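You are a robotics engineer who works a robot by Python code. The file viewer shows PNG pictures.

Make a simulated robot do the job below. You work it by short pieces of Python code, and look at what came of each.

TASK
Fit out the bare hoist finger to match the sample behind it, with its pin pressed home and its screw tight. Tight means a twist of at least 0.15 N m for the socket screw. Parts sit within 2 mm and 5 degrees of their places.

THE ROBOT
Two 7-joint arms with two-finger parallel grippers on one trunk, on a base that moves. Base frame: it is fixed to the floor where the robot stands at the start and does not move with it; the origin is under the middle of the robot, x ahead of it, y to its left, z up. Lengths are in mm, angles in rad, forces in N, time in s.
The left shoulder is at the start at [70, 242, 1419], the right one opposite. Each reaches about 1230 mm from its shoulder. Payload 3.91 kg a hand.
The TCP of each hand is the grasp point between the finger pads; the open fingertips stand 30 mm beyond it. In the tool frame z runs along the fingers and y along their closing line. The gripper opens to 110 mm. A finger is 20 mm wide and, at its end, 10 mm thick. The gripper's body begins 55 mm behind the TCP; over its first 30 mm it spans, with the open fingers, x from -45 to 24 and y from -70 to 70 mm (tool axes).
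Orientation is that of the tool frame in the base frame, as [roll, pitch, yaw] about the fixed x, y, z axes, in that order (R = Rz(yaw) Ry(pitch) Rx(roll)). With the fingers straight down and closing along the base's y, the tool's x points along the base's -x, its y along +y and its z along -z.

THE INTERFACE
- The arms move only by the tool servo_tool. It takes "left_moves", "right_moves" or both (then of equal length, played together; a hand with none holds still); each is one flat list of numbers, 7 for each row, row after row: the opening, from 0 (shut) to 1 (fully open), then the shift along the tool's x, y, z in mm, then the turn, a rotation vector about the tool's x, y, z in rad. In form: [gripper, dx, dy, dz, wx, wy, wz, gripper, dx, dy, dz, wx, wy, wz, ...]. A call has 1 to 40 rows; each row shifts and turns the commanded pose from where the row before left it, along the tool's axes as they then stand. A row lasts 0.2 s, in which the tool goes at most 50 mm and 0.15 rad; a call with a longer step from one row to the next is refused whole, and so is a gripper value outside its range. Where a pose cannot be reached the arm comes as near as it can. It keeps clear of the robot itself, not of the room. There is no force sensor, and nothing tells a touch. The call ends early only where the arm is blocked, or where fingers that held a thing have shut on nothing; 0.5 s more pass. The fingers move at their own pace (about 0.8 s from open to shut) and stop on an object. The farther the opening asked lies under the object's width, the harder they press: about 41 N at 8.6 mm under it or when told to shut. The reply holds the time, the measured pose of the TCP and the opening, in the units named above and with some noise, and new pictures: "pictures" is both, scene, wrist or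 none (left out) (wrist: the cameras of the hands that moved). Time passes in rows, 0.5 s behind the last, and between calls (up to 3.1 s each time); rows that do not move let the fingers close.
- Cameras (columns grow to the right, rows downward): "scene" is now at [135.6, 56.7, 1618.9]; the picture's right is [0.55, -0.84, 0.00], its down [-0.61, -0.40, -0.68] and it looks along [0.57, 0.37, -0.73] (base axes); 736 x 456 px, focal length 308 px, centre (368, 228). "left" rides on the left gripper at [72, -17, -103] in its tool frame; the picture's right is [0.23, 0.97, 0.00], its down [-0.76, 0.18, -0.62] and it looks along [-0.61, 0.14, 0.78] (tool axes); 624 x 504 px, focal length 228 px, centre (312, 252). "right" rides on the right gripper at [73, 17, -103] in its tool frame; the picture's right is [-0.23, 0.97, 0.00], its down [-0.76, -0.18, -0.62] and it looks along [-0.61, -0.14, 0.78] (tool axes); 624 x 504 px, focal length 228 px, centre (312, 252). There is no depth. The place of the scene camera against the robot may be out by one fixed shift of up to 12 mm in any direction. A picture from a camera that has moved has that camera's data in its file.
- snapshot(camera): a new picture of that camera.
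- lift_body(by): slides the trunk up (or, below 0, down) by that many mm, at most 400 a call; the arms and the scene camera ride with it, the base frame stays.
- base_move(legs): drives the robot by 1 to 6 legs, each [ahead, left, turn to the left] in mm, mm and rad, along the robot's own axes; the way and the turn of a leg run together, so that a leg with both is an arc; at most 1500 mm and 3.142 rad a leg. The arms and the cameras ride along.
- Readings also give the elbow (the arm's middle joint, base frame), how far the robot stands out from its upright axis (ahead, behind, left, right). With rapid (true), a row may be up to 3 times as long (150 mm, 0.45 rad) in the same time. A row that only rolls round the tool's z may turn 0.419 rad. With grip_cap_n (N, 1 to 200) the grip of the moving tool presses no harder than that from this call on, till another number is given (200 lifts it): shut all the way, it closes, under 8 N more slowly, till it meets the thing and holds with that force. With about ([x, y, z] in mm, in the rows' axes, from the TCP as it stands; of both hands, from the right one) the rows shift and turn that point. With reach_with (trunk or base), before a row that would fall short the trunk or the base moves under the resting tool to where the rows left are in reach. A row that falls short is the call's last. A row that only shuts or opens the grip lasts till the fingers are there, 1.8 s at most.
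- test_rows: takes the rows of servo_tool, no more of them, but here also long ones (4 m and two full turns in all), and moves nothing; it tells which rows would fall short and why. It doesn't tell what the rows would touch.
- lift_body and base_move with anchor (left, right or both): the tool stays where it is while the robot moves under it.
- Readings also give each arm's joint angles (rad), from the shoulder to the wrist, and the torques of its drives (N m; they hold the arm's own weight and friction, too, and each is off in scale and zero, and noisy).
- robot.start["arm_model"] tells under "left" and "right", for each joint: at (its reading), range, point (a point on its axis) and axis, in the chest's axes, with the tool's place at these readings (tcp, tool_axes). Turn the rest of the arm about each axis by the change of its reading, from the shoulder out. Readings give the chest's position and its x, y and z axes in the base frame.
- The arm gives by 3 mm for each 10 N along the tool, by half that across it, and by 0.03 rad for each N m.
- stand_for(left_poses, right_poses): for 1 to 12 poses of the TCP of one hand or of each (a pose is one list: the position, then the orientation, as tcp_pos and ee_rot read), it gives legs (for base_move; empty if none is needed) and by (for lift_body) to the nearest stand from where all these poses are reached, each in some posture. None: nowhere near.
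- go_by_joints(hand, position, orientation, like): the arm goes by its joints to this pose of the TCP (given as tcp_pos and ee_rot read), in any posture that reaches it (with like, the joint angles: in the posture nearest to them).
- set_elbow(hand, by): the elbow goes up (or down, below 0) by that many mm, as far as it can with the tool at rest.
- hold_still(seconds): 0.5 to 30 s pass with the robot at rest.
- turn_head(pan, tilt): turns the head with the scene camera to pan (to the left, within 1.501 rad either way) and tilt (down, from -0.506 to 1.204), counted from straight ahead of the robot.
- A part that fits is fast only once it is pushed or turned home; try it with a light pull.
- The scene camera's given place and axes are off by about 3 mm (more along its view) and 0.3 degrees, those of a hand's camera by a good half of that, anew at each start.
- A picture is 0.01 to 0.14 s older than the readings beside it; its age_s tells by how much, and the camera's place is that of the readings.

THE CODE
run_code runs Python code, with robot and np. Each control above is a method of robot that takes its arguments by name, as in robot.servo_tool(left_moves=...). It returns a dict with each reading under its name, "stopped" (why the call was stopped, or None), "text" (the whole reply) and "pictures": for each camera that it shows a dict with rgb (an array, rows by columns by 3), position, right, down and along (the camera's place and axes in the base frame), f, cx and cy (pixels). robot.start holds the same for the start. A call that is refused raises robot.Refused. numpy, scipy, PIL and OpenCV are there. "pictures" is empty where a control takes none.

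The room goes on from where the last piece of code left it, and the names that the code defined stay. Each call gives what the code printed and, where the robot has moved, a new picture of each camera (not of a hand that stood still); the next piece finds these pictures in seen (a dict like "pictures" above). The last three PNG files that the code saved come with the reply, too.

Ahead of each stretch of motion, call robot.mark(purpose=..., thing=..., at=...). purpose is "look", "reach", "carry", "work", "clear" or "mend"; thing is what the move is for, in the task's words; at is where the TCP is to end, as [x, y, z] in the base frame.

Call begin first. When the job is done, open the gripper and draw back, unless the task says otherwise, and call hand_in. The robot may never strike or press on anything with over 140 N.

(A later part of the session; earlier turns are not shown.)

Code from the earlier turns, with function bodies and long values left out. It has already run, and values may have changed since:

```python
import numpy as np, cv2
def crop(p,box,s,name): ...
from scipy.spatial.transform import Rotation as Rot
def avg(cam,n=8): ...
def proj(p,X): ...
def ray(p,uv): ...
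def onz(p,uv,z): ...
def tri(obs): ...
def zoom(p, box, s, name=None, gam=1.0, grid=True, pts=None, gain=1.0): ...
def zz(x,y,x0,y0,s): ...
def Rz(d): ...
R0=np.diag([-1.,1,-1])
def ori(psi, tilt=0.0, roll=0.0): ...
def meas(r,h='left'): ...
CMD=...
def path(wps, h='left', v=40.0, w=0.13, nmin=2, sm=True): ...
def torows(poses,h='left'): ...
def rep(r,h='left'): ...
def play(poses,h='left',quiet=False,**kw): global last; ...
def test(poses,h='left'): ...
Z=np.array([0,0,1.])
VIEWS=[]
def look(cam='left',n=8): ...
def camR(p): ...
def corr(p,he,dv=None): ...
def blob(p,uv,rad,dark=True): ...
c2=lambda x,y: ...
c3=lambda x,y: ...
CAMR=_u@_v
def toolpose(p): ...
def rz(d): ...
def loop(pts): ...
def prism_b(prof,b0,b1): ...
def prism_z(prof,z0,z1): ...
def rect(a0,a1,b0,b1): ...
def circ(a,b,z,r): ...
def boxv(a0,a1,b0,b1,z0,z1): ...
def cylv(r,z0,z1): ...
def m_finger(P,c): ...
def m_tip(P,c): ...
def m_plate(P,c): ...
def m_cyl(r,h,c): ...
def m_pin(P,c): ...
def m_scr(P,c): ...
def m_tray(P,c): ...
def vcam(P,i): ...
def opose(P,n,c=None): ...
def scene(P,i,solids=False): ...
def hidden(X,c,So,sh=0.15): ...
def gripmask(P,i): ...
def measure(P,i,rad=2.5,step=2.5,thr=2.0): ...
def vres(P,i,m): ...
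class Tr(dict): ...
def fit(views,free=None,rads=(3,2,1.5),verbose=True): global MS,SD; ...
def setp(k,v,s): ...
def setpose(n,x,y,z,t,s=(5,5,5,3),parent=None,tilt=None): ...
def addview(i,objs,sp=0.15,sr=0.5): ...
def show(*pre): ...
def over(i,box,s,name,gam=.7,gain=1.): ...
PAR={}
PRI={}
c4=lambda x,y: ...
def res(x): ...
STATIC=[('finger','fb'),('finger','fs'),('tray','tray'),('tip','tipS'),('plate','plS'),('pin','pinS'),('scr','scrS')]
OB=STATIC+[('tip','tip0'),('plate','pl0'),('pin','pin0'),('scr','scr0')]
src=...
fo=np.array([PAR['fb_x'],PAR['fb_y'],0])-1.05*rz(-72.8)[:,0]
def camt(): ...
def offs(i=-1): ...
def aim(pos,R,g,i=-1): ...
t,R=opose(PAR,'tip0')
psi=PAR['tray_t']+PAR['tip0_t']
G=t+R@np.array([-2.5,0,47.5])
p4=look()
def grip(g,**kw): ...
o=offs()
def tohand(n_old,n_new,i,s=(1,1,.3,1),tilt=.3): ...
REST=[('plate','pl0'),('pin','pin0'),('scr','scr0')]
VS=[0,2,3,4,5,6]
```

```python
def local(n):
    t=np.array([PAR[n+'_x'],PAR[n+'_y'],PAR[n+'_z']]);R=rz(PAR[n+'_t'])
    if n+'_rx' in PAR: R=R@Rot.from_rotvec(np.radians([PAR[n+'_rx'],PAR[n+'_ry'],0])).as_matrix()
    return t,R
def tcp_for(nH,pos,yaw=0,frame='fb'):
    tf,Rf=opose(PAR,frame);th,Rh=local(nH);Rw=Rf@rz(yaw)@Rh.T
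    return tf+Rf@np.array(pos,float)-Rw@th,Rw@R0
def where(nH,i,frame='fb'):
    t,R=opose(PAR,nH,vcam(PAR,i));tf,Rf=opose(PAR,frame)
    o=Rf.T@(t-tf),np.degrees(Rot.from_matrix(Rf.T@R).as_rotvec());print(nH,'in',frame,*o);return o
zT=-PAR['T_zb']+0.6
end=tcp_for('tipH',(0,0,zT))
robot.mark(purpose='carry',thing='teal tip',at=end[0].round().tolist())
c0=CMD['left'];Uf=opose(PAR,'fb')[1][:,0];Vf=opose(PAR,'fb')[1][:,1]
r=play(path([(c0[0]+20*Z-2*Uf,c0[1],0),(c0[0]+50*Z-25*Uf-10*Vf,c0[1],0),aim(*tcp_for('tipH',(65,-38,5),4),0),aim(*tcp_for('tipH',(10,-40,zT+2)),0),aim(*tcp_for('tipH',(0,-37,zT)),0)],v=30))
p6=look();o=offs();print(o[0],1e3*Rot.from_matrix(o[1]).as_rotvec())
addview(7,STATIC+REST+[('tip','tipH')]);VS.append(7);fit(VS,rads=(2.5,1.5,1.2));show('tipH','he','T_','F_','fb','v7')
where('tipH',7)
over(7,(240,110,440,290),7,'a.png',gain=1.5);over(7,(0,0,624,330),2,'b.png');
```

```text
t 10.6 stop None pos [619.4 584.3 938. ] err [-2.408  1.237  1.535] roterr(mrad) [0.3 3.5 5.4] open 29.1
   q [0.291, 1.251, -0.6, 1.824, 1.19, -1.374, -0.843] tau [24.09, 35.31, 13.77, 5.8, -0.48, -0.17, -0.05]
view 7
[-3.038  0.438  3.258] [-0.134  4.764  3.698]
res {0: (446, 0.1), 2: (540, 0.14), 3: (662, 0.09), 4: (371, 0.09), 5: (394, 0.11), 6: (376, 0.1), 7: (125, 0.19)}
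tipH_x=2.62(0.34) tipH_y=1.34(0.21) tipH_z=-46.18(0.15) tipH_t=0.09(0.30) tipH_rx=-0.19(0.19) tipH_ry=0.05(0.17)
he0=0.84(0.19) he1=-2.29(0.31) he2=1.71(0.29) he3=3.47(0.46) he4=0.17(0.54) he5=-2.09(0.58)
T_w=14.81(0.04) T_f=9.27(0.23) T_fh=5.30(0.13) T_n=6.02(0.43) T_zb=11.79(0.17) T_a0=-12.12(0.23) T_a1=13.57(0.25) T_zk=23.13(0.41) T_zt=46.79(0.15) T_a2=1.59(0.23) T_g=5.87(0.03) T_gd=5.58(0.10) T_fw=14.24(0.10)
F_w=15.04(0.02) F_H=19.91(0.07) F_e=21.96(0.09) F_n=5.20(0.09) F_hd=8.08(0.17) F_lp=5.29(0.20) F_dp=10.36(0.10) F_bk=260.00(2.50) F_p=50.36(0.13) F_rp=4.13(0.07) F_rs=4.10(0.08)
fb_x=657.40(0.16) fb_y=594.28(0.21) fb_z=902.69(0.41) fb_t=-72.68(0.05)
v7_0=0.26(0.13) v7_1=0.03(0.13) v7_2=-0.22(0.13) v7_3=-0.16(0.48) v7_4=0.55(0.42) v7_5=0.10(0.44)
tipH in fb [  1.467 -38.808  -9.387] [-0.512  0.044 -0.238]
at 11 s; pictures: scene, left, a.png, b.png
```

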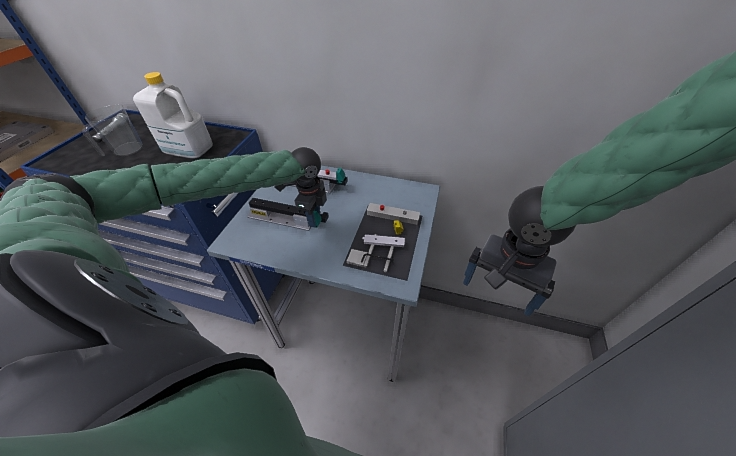

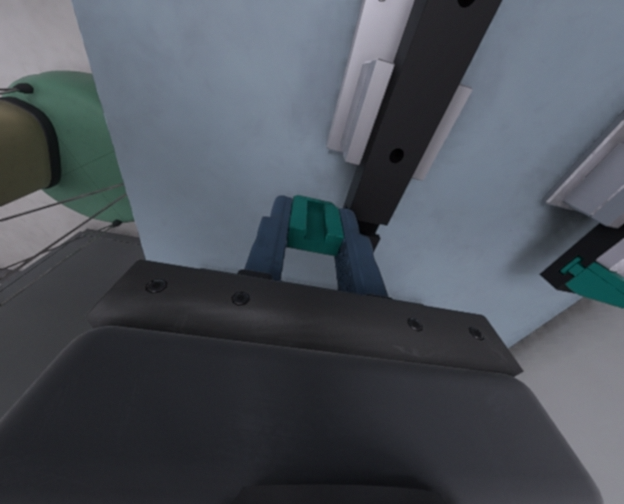

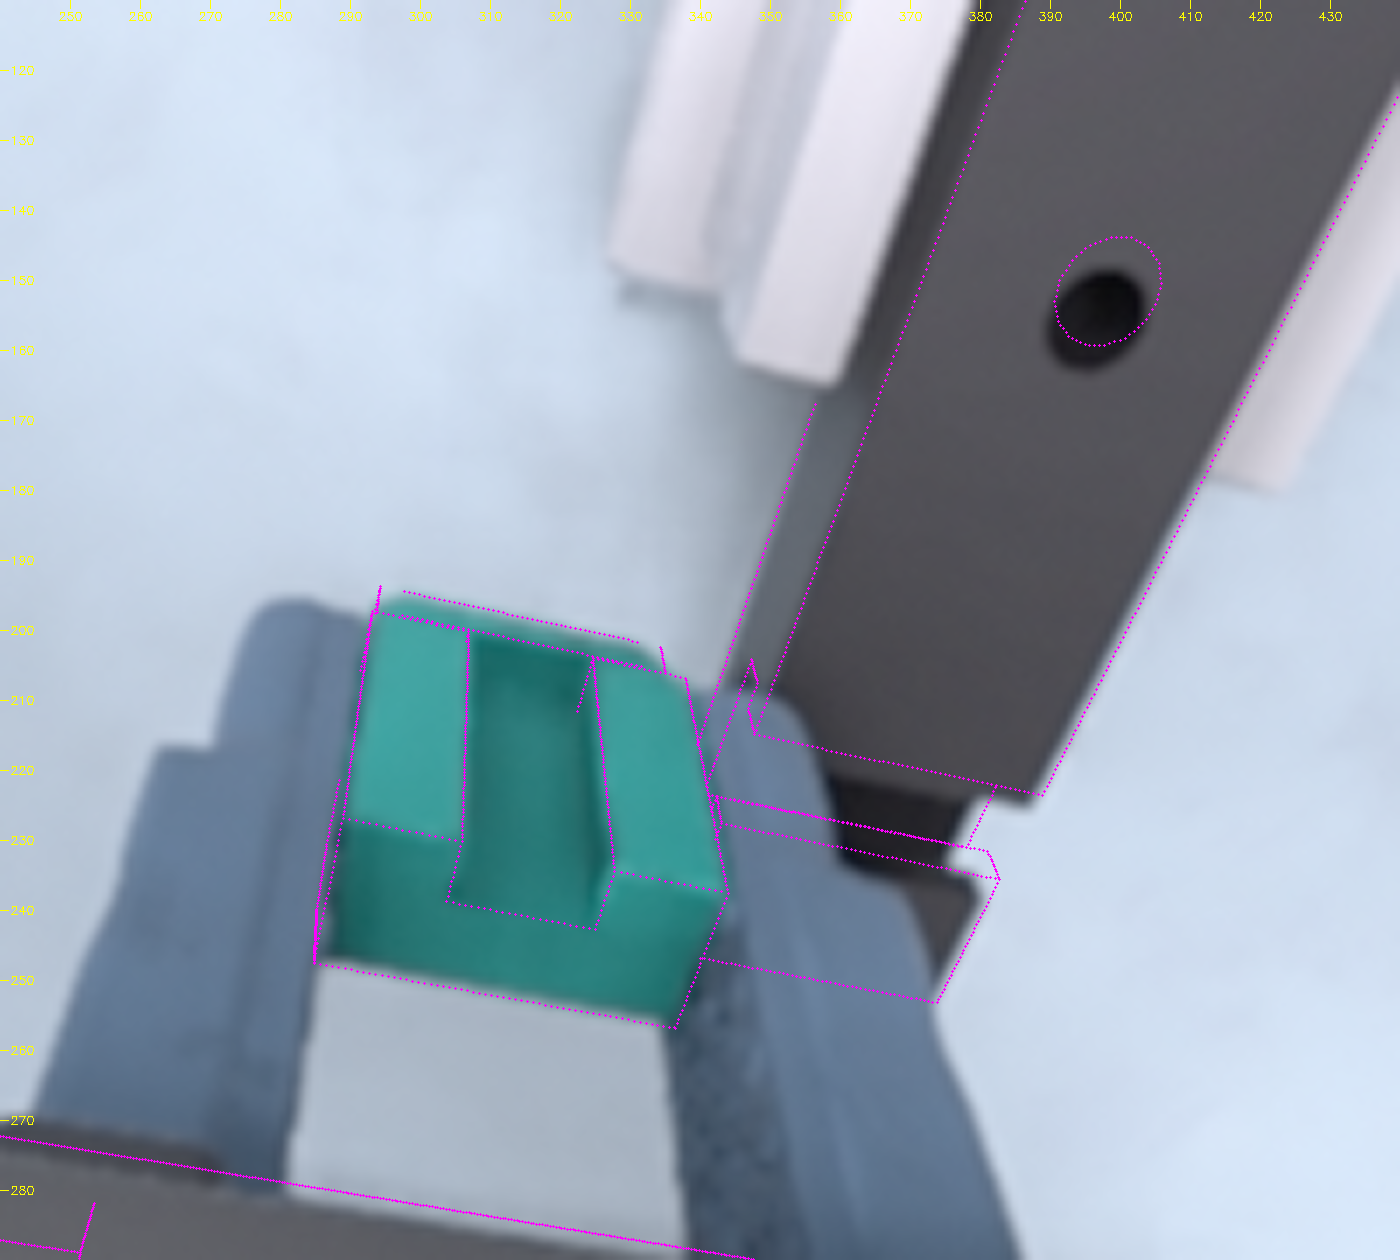

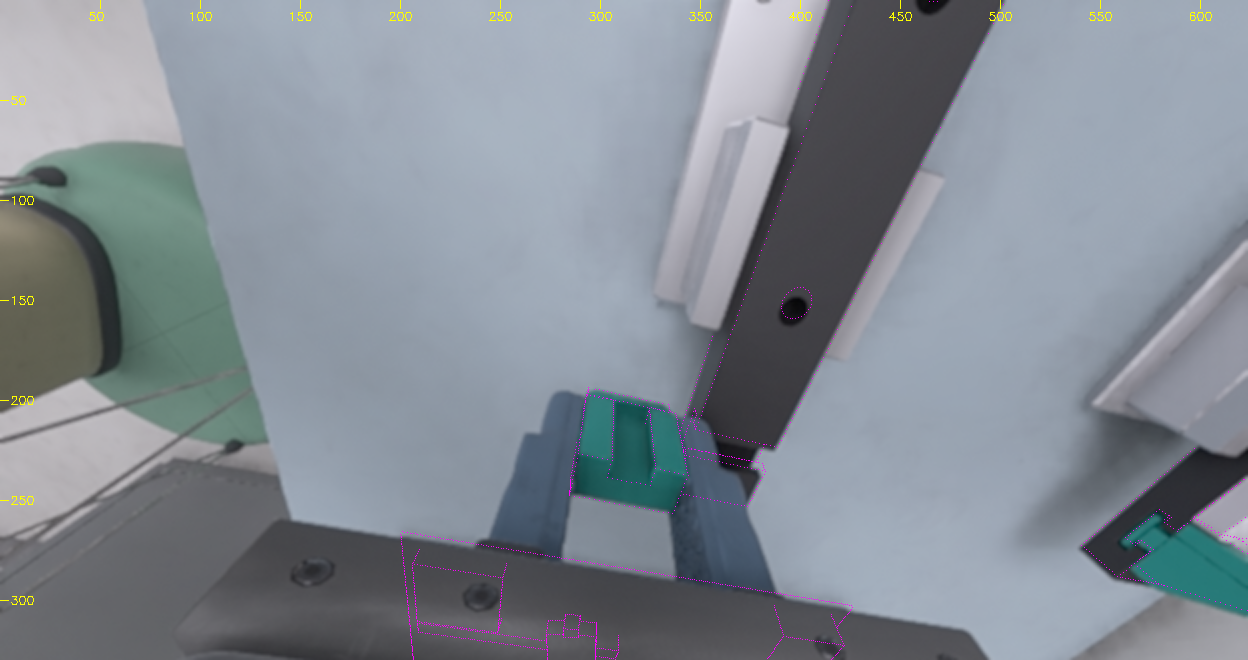

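```python
def viewsig(i,sp,sr):
    for k in range(6): PRI['v%d_%d'%(i,k)]=(0.,sp if k<3 else sr)
def lock(i,rads=(5,4,3,2)):
    viewsig(i,3,3);fit([i],free=lambda k:k.startswith('v%d_'%i),rads=rads);show('v%d_'%i)
    for sp,sr in((1,2),(.4,1),(.15,.5)):
        viewsig(i,sp,sr);fit(VS,rads=(3,2),verbose=False)
    fit(VS,rads=(1.5,1.2))
lock(7);show('tipH','he','bias','D','T_','F_','fb','tray','tip','v')
where('tipH',7)
over(7,(240,110,440,290),7,'a.png',gain=1.5);over(7,(520,210,624,320),10,'b.png');
m=gripmask(PAR,7);a=p6['rgb'].copy();a[m>0,0]=160;crop(a,(200,150,440,330),4,'c.png')
```

```text
res {7: (195, 0.15)}
v7_0=-0.13(0.08) v7_1=2.35(0.28) v7_2=-0.51(0.17) v7_3=-2.29(1.71) v7_4=1.15(0.67) v7_5=1.71(0.39)
res {0: (451, 0.1), 2: (546, 0.16), 3: (658, 0.09), 4: (376, 0.1), 5: (397, 0.11), 6: (383, 0.1), 7: (189, 0.12)}
tipH_x=2.42(0.34) tipH_y=0.53(0.20) tipH_z=-46.13(0.15) tipH_t=0.14(0.30) tipH_rx=-0.16(0.17) tipH_ry=0.33(0.17)
he0=-0.03(0.18) he1=-2.26(0.31) he2=1.01(0.28) he3=3.72(0.44) he4=0.69(0.54) he5=-2.16(0.57)
bias=-0.53(0.10)
D=64.11(0.09)
T_w=14.74(0.04) T_f=9.12(0.23) T_fh=5.30(0.12) T_n=5.92(0.43) T_zb=11.82(0.17) T_a0=-12.03(0.23) T_a1=13.52(0.25) T_zk=23.49(0.35) T_zt=46.60(0.15) T_a2=1.83(0.23) T_g=5.86(0.03) T_gd=5.72(0.10) T_fw=14.25(0.10)
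F_w=14.98(0.02) F_H=19.84(0.07) F_e=21.92(0.06) F_n=5.24(0.06) F_hd=7.90(0.16) F_lp=6.03(0.28) F_dp=10.30(0.10) F_bk=260.00(2.50) F_p=50.06(0.08) F_rp=4.18(0.04) F_rs=4.10(0.07)
fb_x=656.59(0.16) fb_y=593.29(0.19) fb_z=903.80(0.40) fb_t=-72.69(0.05)
tray_x=826.83(0.27) tray_y=518.78(0.23) tray_z=850.50(0.40) tray_t=-72.66(0.04)
tip0_x=72.46(0.23) tip0_y=-96.74(0.21) tip0_z=0.65(0.17) tip0_t=13.87(0.16) tipS_x=0.22(0.24) tipS_y=-0.62(0.19) tipS_z=-11.53(0.18) tipS_t=-0.00(0.01) tipH_x=2.42(0.34) tipH_y=0.53(0.20) tipH_z=-46.13(0.15) tipH_t=0.14(0.30) tipH_rx=-0.16(0.17) tipH_ry=0.33(0.17)
v0_0=-0.15(0.14) v0_1=-0.06(0.14) v0_2=-0.08(0.13) v0_3=0.19(0.35) v0_4=0.44(0.38) v0_5=0.22(0.32) v2_0=-0.07(0.13) v2_1=-0.02(0.12) v2_2=0.15(0.10) v2_3=1.30(0.37) v2_4=0.79(0.38) v2_5=-0.54(0.32) v3_0=0.16(0.11) v3_1=0.11(0.10) v3_2=0.15(0.09) v3_3=-0.07(0.33) v3_4=-1.08(0.36) v3_5=0.62(0.30) v4_0=0.17(0.10) v4_1=0.09(0.09) v4_2=-0.33(0.09) v4_3=0.56(0.38) v4_4=-0.42(0.39) v4_5=-0.31(0.32) v5_0=-0.24(0.09) v5_1=-0.49(0.09) v5_2=0.37(0.08) v5_3=-0.68(0.36) v5_4=0.35(0.38) v5_5=0.33(0.31) v6_0=-0.07(0.10) v6_1=-0.26(0.09) v6_2=0.14(0.08) v6_3=-0.91(0.37) v6_4=0.41(0.39) v6_5=-0.54(0.32) v7_0=0.21(0.13) v7_1=0.62(0.13) v7_2=-0.41(0.12) v7_3=0.86(0.47) v7_4=1.08(0.41) v7_5=1.02(0.40)
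tipH in fb [ -0.202 -38.399 -10.719] [-0.487  0.398 -0.119]
at 11 s; pictures: a.png, b.png, c.png
```

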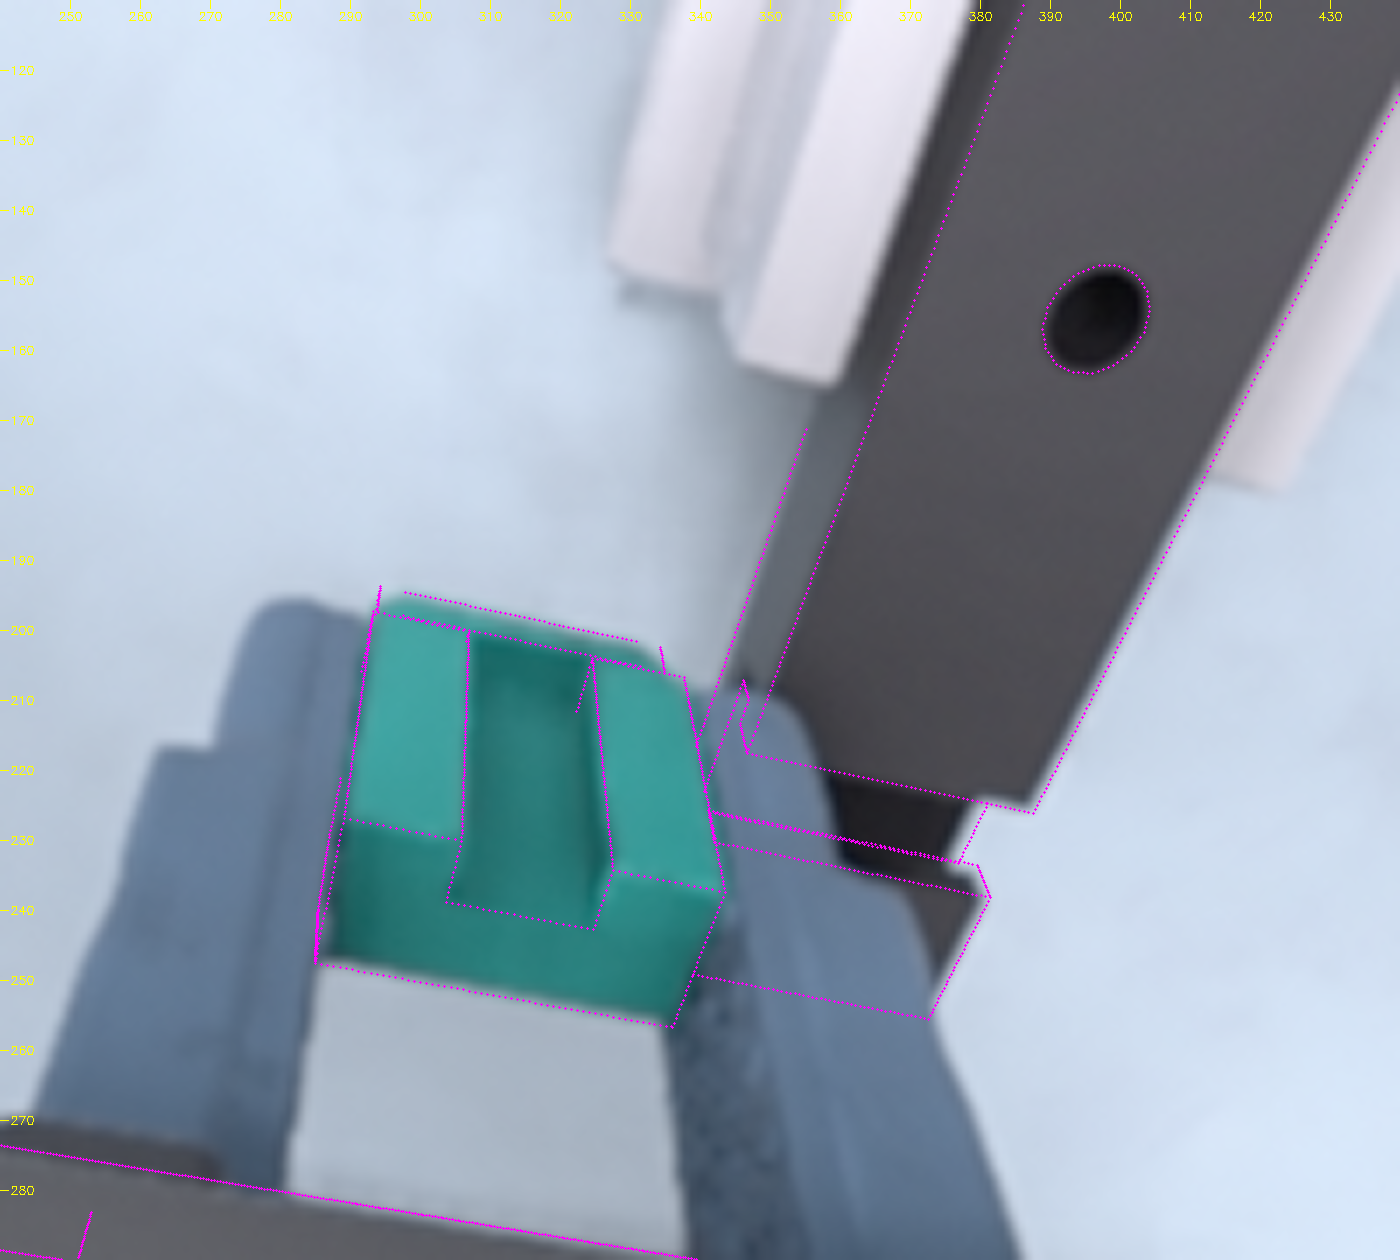

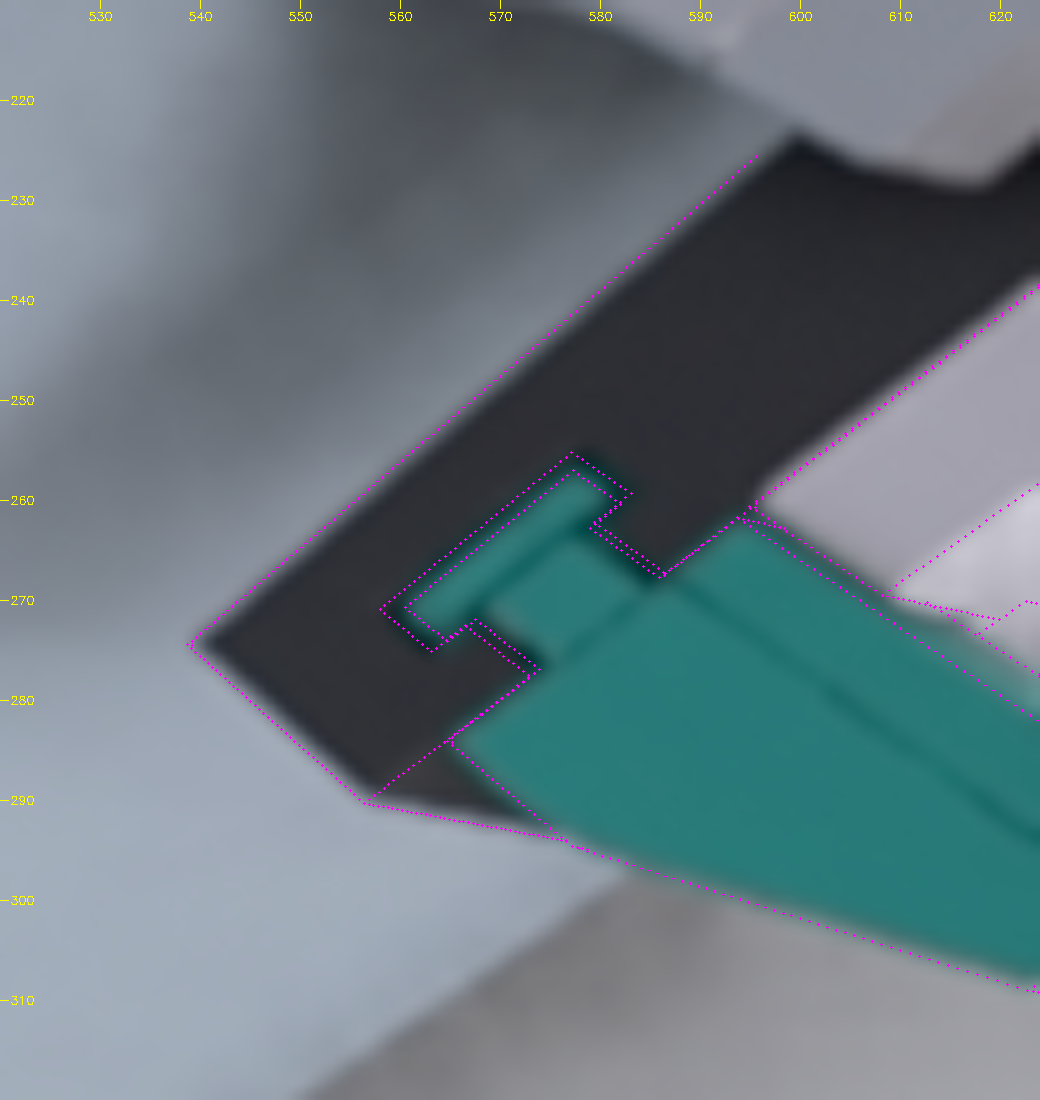

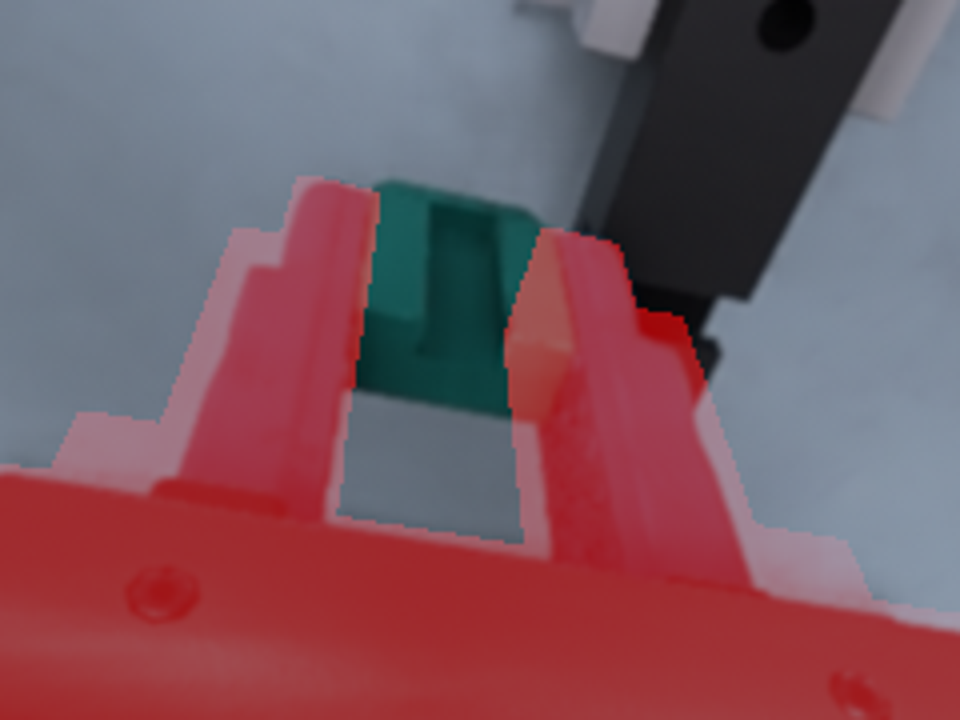

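```python
src=src.replace("ok=~hidden(X,c['position'],So)&(gripmask(P,i)[uv[:,1].astype(int),uv[:,0].astype(int)]==0)",
"Xt=(X-c['tp'])@c['tR'];o_=VIEWS[i]['r']['left_opening']/2;btw=(Xt[:,2]<29)&(Xt[:,1]>-o_+2.5)&(Xt[:,1]<o_-.7)&(uv[:,1]<280)\n    ok=~hidden(X,c['position'],So)&((gripmask(P,i)[uv[:,1].astype(int),uv[:,0].astype(int)]==0)|btw)")
src=src.replace("def addview(i,objs,sp=0.15,sr=0.5)","def addview(i,objs,sp=0.5,sr=1.5)")
exec(src)
for k,v in dict(D=64,F_w=15,F_H=20,F_p=50,F_e=22,P_w=15,P_t=10,M_a=200,M_b=-280,B_a0=10,B_a1=190,B_b0=-50,B_b1=-10,plS_x=-50,plS_y=0,plS_z=0,tipS_x=0,tipS_y=0,pinS_x=0,pinS_y=0,scrS_x=-64,scrS_y=0).items(): setp(k,v,.03)
setp('T_f',8.4,.3);setp('T_n',4.5,.2);setp('F_hd',9.1,.2);setp('F_dp',11.3,.3)
def rez(n_old,n_new,i):
    c=vcam(PAR,i);t,R=opose(PAR,n_old,c);Rh=c['tR']@R0;t=Rh.T@(t-c['tp']);R=Rh.T@R
    yaw=np.degrees(np.arctan2(R[1,0],R[0,0]));rv=np.degrees(Rot.from_matrix(rz(yaw).T@R).as_rotvec())
    for k,v in zip(('x','z','rx','ry'),(t[0],t[2],rv[0],rv[1])): PRI[n_new+'_'+k]=(v,PRI[n_new+'_'+k][1])
PRI['tipH_x']=(2.5,.3);PRI['tipH_ry']=(0,.2)
for sp,sr in((.25,1),(1,3),(.5,1.5)):
    for i in VS: viewsig(i,sp,sr)
    for it in range(2):
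        rez('tip0','tipH',6);fit(VS,rads=(1.5,1.2),verbose=it==1)
    o=where('tipH',7);print(' body bottom',o[0][2]+PAR['T_zb'],'vs sample',o[0][2]-PAR['tipS_z'],'slot above mat',PAR['fb_z']-PAR['tray_z']);show('he','tipH')
show('bias','T_','F_','fb','fs','tray','tip','v','B_h','R1_h','pl0')
```

```text
res {0: (452, 0.09), 2: (583, 0.14), 3: (645, 0.08), 4: (368, 0.1), 5: (392, 0.11), 6: (378, 0.1), 7: (199, 0.12)}
tipH in fb [ -0.385 -38.272 -10.704] [-0.486  0.362 -0.28 ]
 body bottom 1.0094360901811648 vs sample 1.0025919737545532 slot above mat 53.167278069049644
he0=-0.26(0.22) he1=-1.71(0.26) he2=0.54(0.29) he3=4.34(0.55) he4=0.86(0.80) he5=-2.41(0.83)
tipH_x=2.26(0.23) tipH_y=0.32(0.26) tipH_z=-45.25(0.15) tipH_t=-0.04(0.25) tipH_rx=-0.13(0.18) tipH_ry=0.28(0.14)
res {0: (456, 0.09), 2: (584, 0.13), 3: (645, 0.08), 4: (371, 0.1), 5: (390, 0.11), 6: (379, 0.1), 7: (198, 0.11)}
tipH in fb [ -0.401 -38.186 -10.76 ] [-0.488  0.266 -0.275]
 body bottom 0.9615922722942045 vs sample 0.9831570168903347 slot above mat 53.080894379470124
he0=-0.45(0.56) he1=-1.31(0.33) he2=0.07(0.45) he3=3.31(1.13) he4=-0.45(1.78) he5=-1.24(1.86)
tipH_x=2.50(0.28) tipH_y=0.01(0.59) tipH_z=-44.60(0.15) tipH_t=-0.13(0.28) tipH_rx=-0.12(0.19) tipH_ry=0.24(0.15)
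res {0: (453, 0.08), 2: (583, 0.13), 3: (646, 0.08), 4: (368, 0.1), 5: (388, 0.11), 6: (378, 0.1), 7: (196, 0.12)}
tipH in fb [ -0.423 -38.211 -10.733] [-0.478  0.309 -0.263]
 body bottom 0.9812023772351512 vs sample 0.9787994476074857 slot above mat 53.090160713665796
he0=-0.55(0.35) he1=-0.83(0.28) he2=-0.20(0.38) he3=4.07(0.71) he4=-0.00(1.17) he5=-1.59(1.21)
tipH_x=2.57(0.26) tipH_y=-0.00(0.39) tipH_z=-44.09(0.15) tipH_t=-0.09(0.26) tipH_rx=-0.12(0.18) tipH_ry=0.26(0.14)
bias=-0.62(0.08)
T_w=14.72(0.03) T_f=8.92(0.13) T_fh=5.30(0.13) T_n=4.52(0.20) T_zb=11.71(0.16) T_a0=-11.70(0.09) T_a1=13.90(0.11) T_zk=23.32(0.32) T_zt=46.61(0.15) T_a2=2.02(0.10) T_g=5.86(0.03) T_gd=5.61(0.10) T_fw=14.19(0.11)
F_w=14.98(0.02) F_H=19.99(0.03) F_e=22.01(0.03) F_n=5.34(0.05) F_hd=9.10(0.20) F_lp=5.33(0.20) F_dp=10.47(0.08) F_bk=260.00(2.50) F_p=50.02(0.03) F_rp=4.17(0.05) F_rs=4.06(0.08)
fb_x=656.54(0.36) fb_y=592.91(0.35) fb_z=905.53(0.43) fb_t=-72.76(0.09)
fs_x=-0.26(0.13) fs_y=200.45(0.17) fs_z=0.00(0.01) fs_t=0.12(0.08)
tray_x=826.58(0.35) tray_y=518.14(0.45) tray_z=852.44(0.42) tray_t=-72.70(0.09)
tip0_x=72.25(0.11) tip0_y=-96.83(0.10) tip0_z=0.59(0.16) tip0_t=13.80(0.15) tipS_x=-0.00(0.03) tipS_y=-0.01(0.03) tipS_z=-11.71(0.17) tipS_t=-0.00(0.01) tipH_x=2.57(0.26) tipH_y=-0.00(0.39) tipH_z=-44.09(0.15) tipH_t=-0.09(0.26) tipH_rx=-0.12(0.18) tipH_ry=0.26(0.14)
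v0_0=-0.66(0.37) v0_1=-0.28(0.35) v0_2=0.08(0.31) v0_3=1.00(0.78) v0_4=0.35(0.89) v0_5=0.52(0.66) v2_0=0.21(0.36) v2_1=0.17(0.32) v2_2=0.37(0.24) v2_3=0.90(0.84) v2_4=1.65(0.77) v2_5=-0.77(0.69) v3_0=0.17(0.26) v3_1=0.00(0.24) v3_2=0.05(0.21) v3_3=-0.18(0.70) v3_4=-1.01(0.75) v3_5=0.58(0.64) v4_0=0.14(0.26) v4_1=0.02(0.25) v4_2=-0.36(0.21) v4_3=0.96(0.80) v4_4=-0.05(0.82) v4_5=-0.71(0.67) v5_0=-0.43(0.26) v5_1=-0.53(0.25) v5_2=0.41(0.21) v5_3=-0.31(0.75) v5_4=0.38(0.80) v5_5=0.68(0.66) v6_0=-0.15(0.26) v6_1=-0.30(0.25) v6_2=0.17(0.21) v6_3=-0.65(0.76) v6_4=0.76(0.80) v6_5=-0.77(0.66) v7_0=0.73(0.33) v7_1=0.91(0.32) v7_2=-0.75(0.27) v7_3=0.43(1.22) v7_4=1.44(0.88) v7_5=1.36(0.78)
B_h=22.91(0.11)
R1_h=12.80(0.23)
pl0_x=75.23(0.08) pl0_y=-169.16(0.08) pl0_z=12.97(0.12) pl0_t=189.15(0.03)
at 11 s; pictures: none, as the robot has not moved
```

```python
def goal(nH,i,pos,yaw=0,frame='fb',rot=1.0,g=None):
    # command that takes the held part from where view i saw it to the pose asked
    t,R=opose(PAR,nH,vcam(PAR,i));tf,Rf=opose(PAR,frame);cp,cR,cg=VIEWS[i]['cmd']
    Q=Rot.from_rotvec(rot*Rot.from_matrix(Rf@rz(yaw)@R.T).as_rotvec()).as_matrix()
    return (tf+Rf@np.array(pos,float)+Q@(cp-t),Q@cR,cg if g is None else g)
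def track(objs,extra=(),prev=True):
    p=look();i=len(VIEWS)-1;addview(i,objs,1.0,2.0)
    if prev:
        for k in range(6): PAR['v%d_%d'%(i,k)]=PAR.get('v%d_%d'%(i-1,k),0)
    fit([i],free=lambda k:k.startswith(('v%d_'%i,)+tuple(extra)),rads=(3,2,1.5,1.2));show('v%d_'%i,*extra)
    o=offs();print('offs(fb)',opose(PAR,'fb')[1].T@o[0],opose(PAR,'fb')[1].T@(1e3*Rot.from_matrix(o[1]).as_rotvec()))
    return i
o=offs();print('offs(fb)',opose(PAR,'fb')[1].T@o[0],opose(PAR,'fb')[1].T@(1e3*Rot.from_matrix(o[1]).as_rotvec()))
zT=-PAR['T_zb']+0.45
OBJ=STATIC+REST+[('tip','tipH')]
r=play(path([goal('tipH',7,(0,-31.3,zT))],v=4))
i=track(OBJ);where('tipH',i);print(zT)
over(i,(260,130,420,270),8,'a.png',gain=1.5);
```

```text
offs(fb) [-1.318 -2.772  3.258] [-4.59   1.284  3.698]
t 11.6 stop None pos [623.9 584.9 937. ] err [-4.23   0.074  1.054] roterr(mrad) [ 3.9 -3.6 -0.1] open 29.1
   q [0.293, 1.25, -0.597, 1.815, 1.183, -1.361, -0.85] tau [22.78, 36.15, 13.99, 5.93, -0.44, -0.03, -0.09]
view 8
res {8: (195, 0.16)}
v8_0=-0.06(0.08) v8_1=-0.57(0.24) v8_2=0.11(0.28) v8_3=-0.24(1.44) v8_4=0.96(0.96) v8_5=0.33(0.42)
offs(fb) [-3.528 -2.218  2.495] [ 1.899  1.534 -1.214]
tipH in fb [ -0.908 -31.683 -11.072] [ 0.389 -0.026 -0.34 ]
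-11.264660980814986
at 12 s; pictures: scene, left, a.png
```

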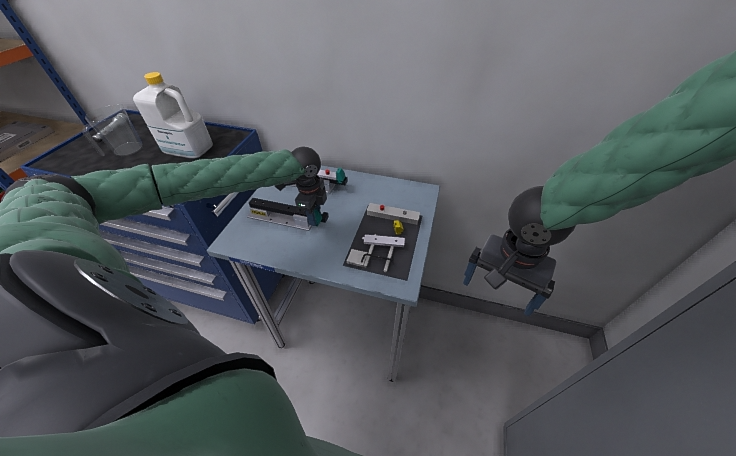

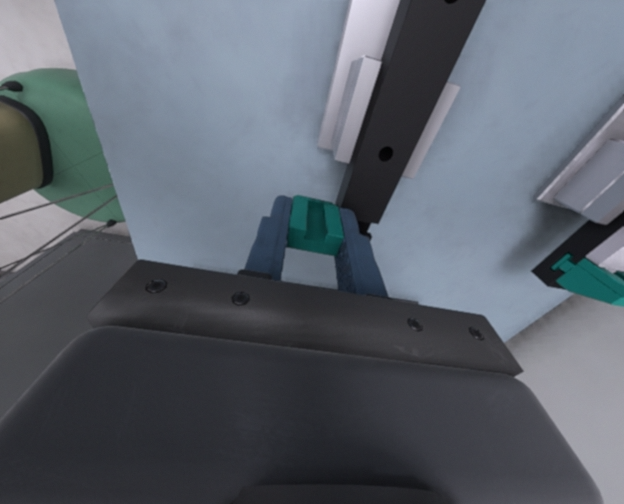

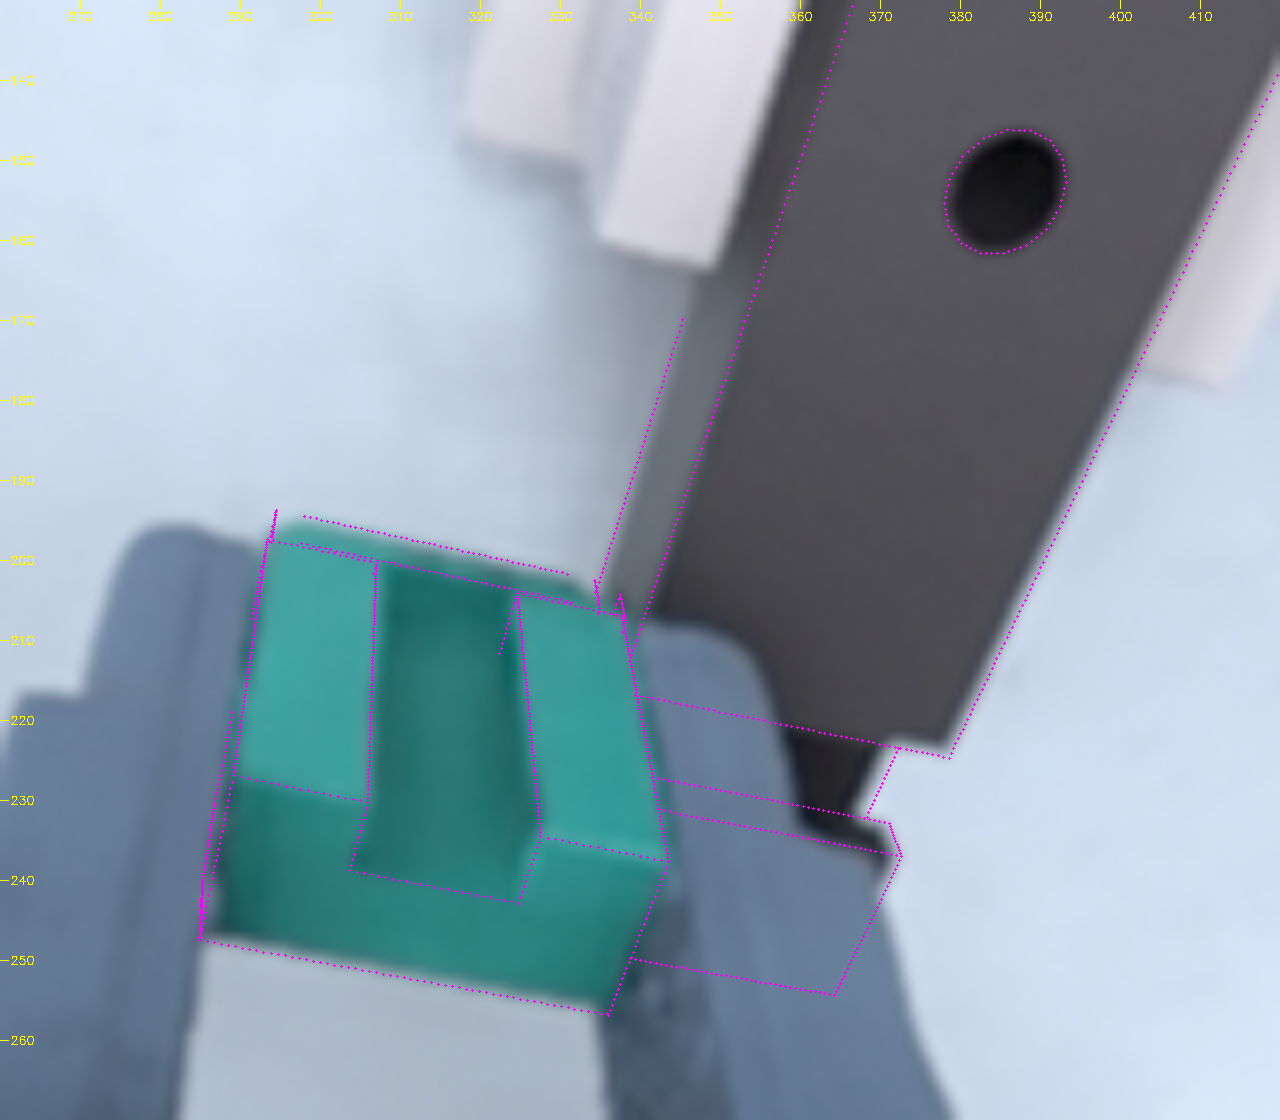

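```python
robot.mark(purpose='work',thing='teal tip',at=end[0].round().tolist())
r=play([list(goal('tipH',i,(0,b,zT),rot=0.4)) for b in (-31,-29.5,-27,-24)])
i=track(OBJ);where('tipH',i);print(zT)
over(i,(260,130,420,270),8,'a.png',gain=1.5);
```

```text
t 12.7 stop None pos [633.1 587.3 937.9] err [-2.746  1.034  2.152] roterr(mrad) [-0.4 -0.5  5.5] open 29.1
   q [0.312, 1.23, -0.599, 1.794, 1.183, -1.381, -0.855] tau [25.88, 35.19, 14.83, 6.12, -0.33, 0.24, -0.06]
view 9
res {9: (212, 0.17)}
v9_0=-0.99(0.09) v9_1=-0.13(0.22) v9_2=1.09(0.30) v9_3=0.23(1.43) v9_4=-0.60(1.08) v9_5=-0.00(0.41)
offs(fb) [-3.038 -0.731  1.454] [-0.953  1.946  4.887]
tipH in fb [ -0.221 -23.164 -11.31 ] [0.164 0.007 0.127]
-11.264660980814986
at 13 s; pictures: scene, left, a.png
```

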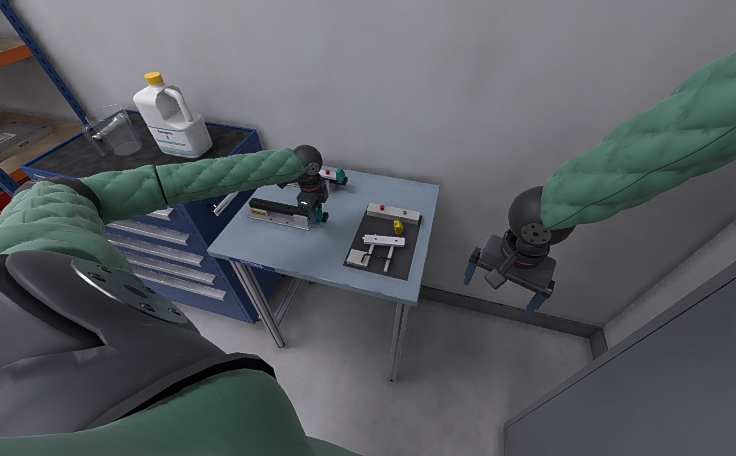

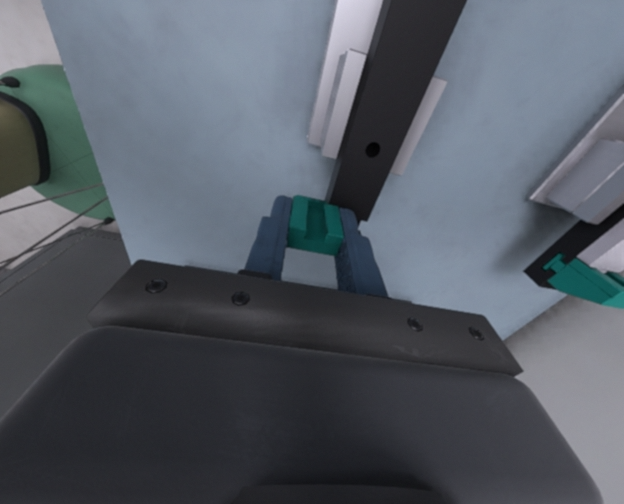

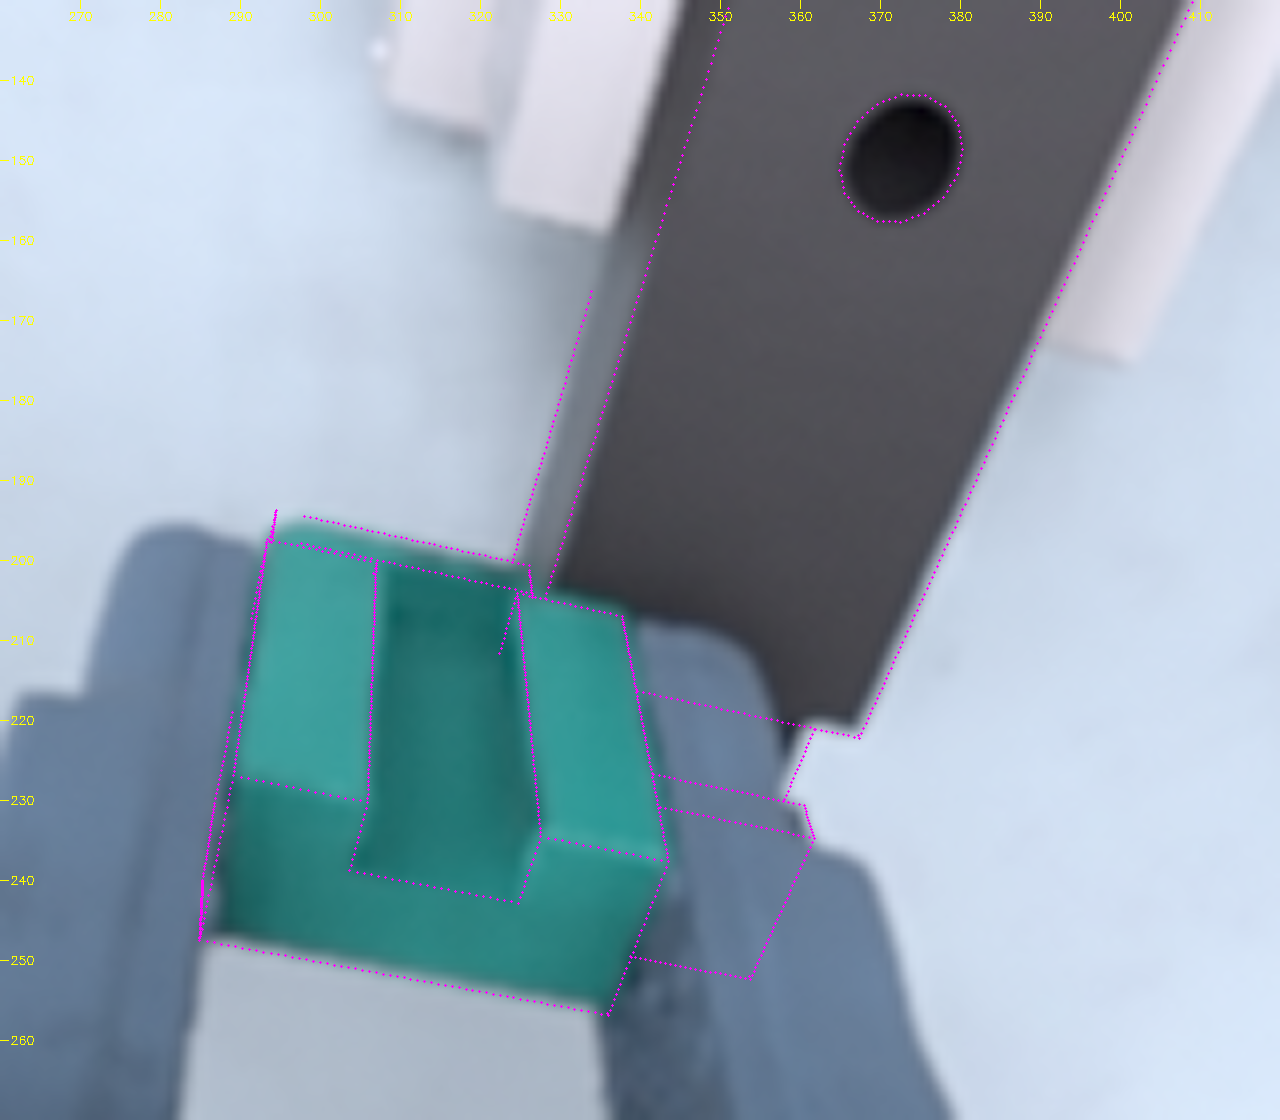

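```python
r=play([list(goal('tipH',i,(0,b,zT),rot=0.0)) for b in (-20,-15,-10,-5,-2,-0.3)])
i=track(OBJ,extra=('tipH_y',));where('tipH',i);print(zT)
over(i,(240,110,400,270),8,'a.png',gain=1.5);
```

```text
t 14.3 stop None pos [657.2 593.5 936.8] err [-0.548  0.67   1.006] roterr(mrad) [ 0.2 -2.4  4.5] open 29.1
   q [0.356, 1.192, -0.604, 1.738, 1.173, -1.408, -0.89] tau [25.81, 33.93, 13.75, 6.18, -0.46, -0.04, -0.06]
view 10
res {10: (260, 0.22)}
v10_0=-0.31(0.12) v10_1=0.32(0.20) v10_2=1.22(0.25) v10_3=0.03(1.21) v10_4=1.07(1.07) v10_5=0.97(0.40)
tipH_y=0.24(0.06)
offs(fb) [-2.366 -0.904  1.477] [1.073 0.108 4.598]
tipH in fb [  0.46    0.48  -11.157] [ 0.185 -0.08   0.166]
-11.264660980814986
at 14 s; pictures: scene, left, a.png
```

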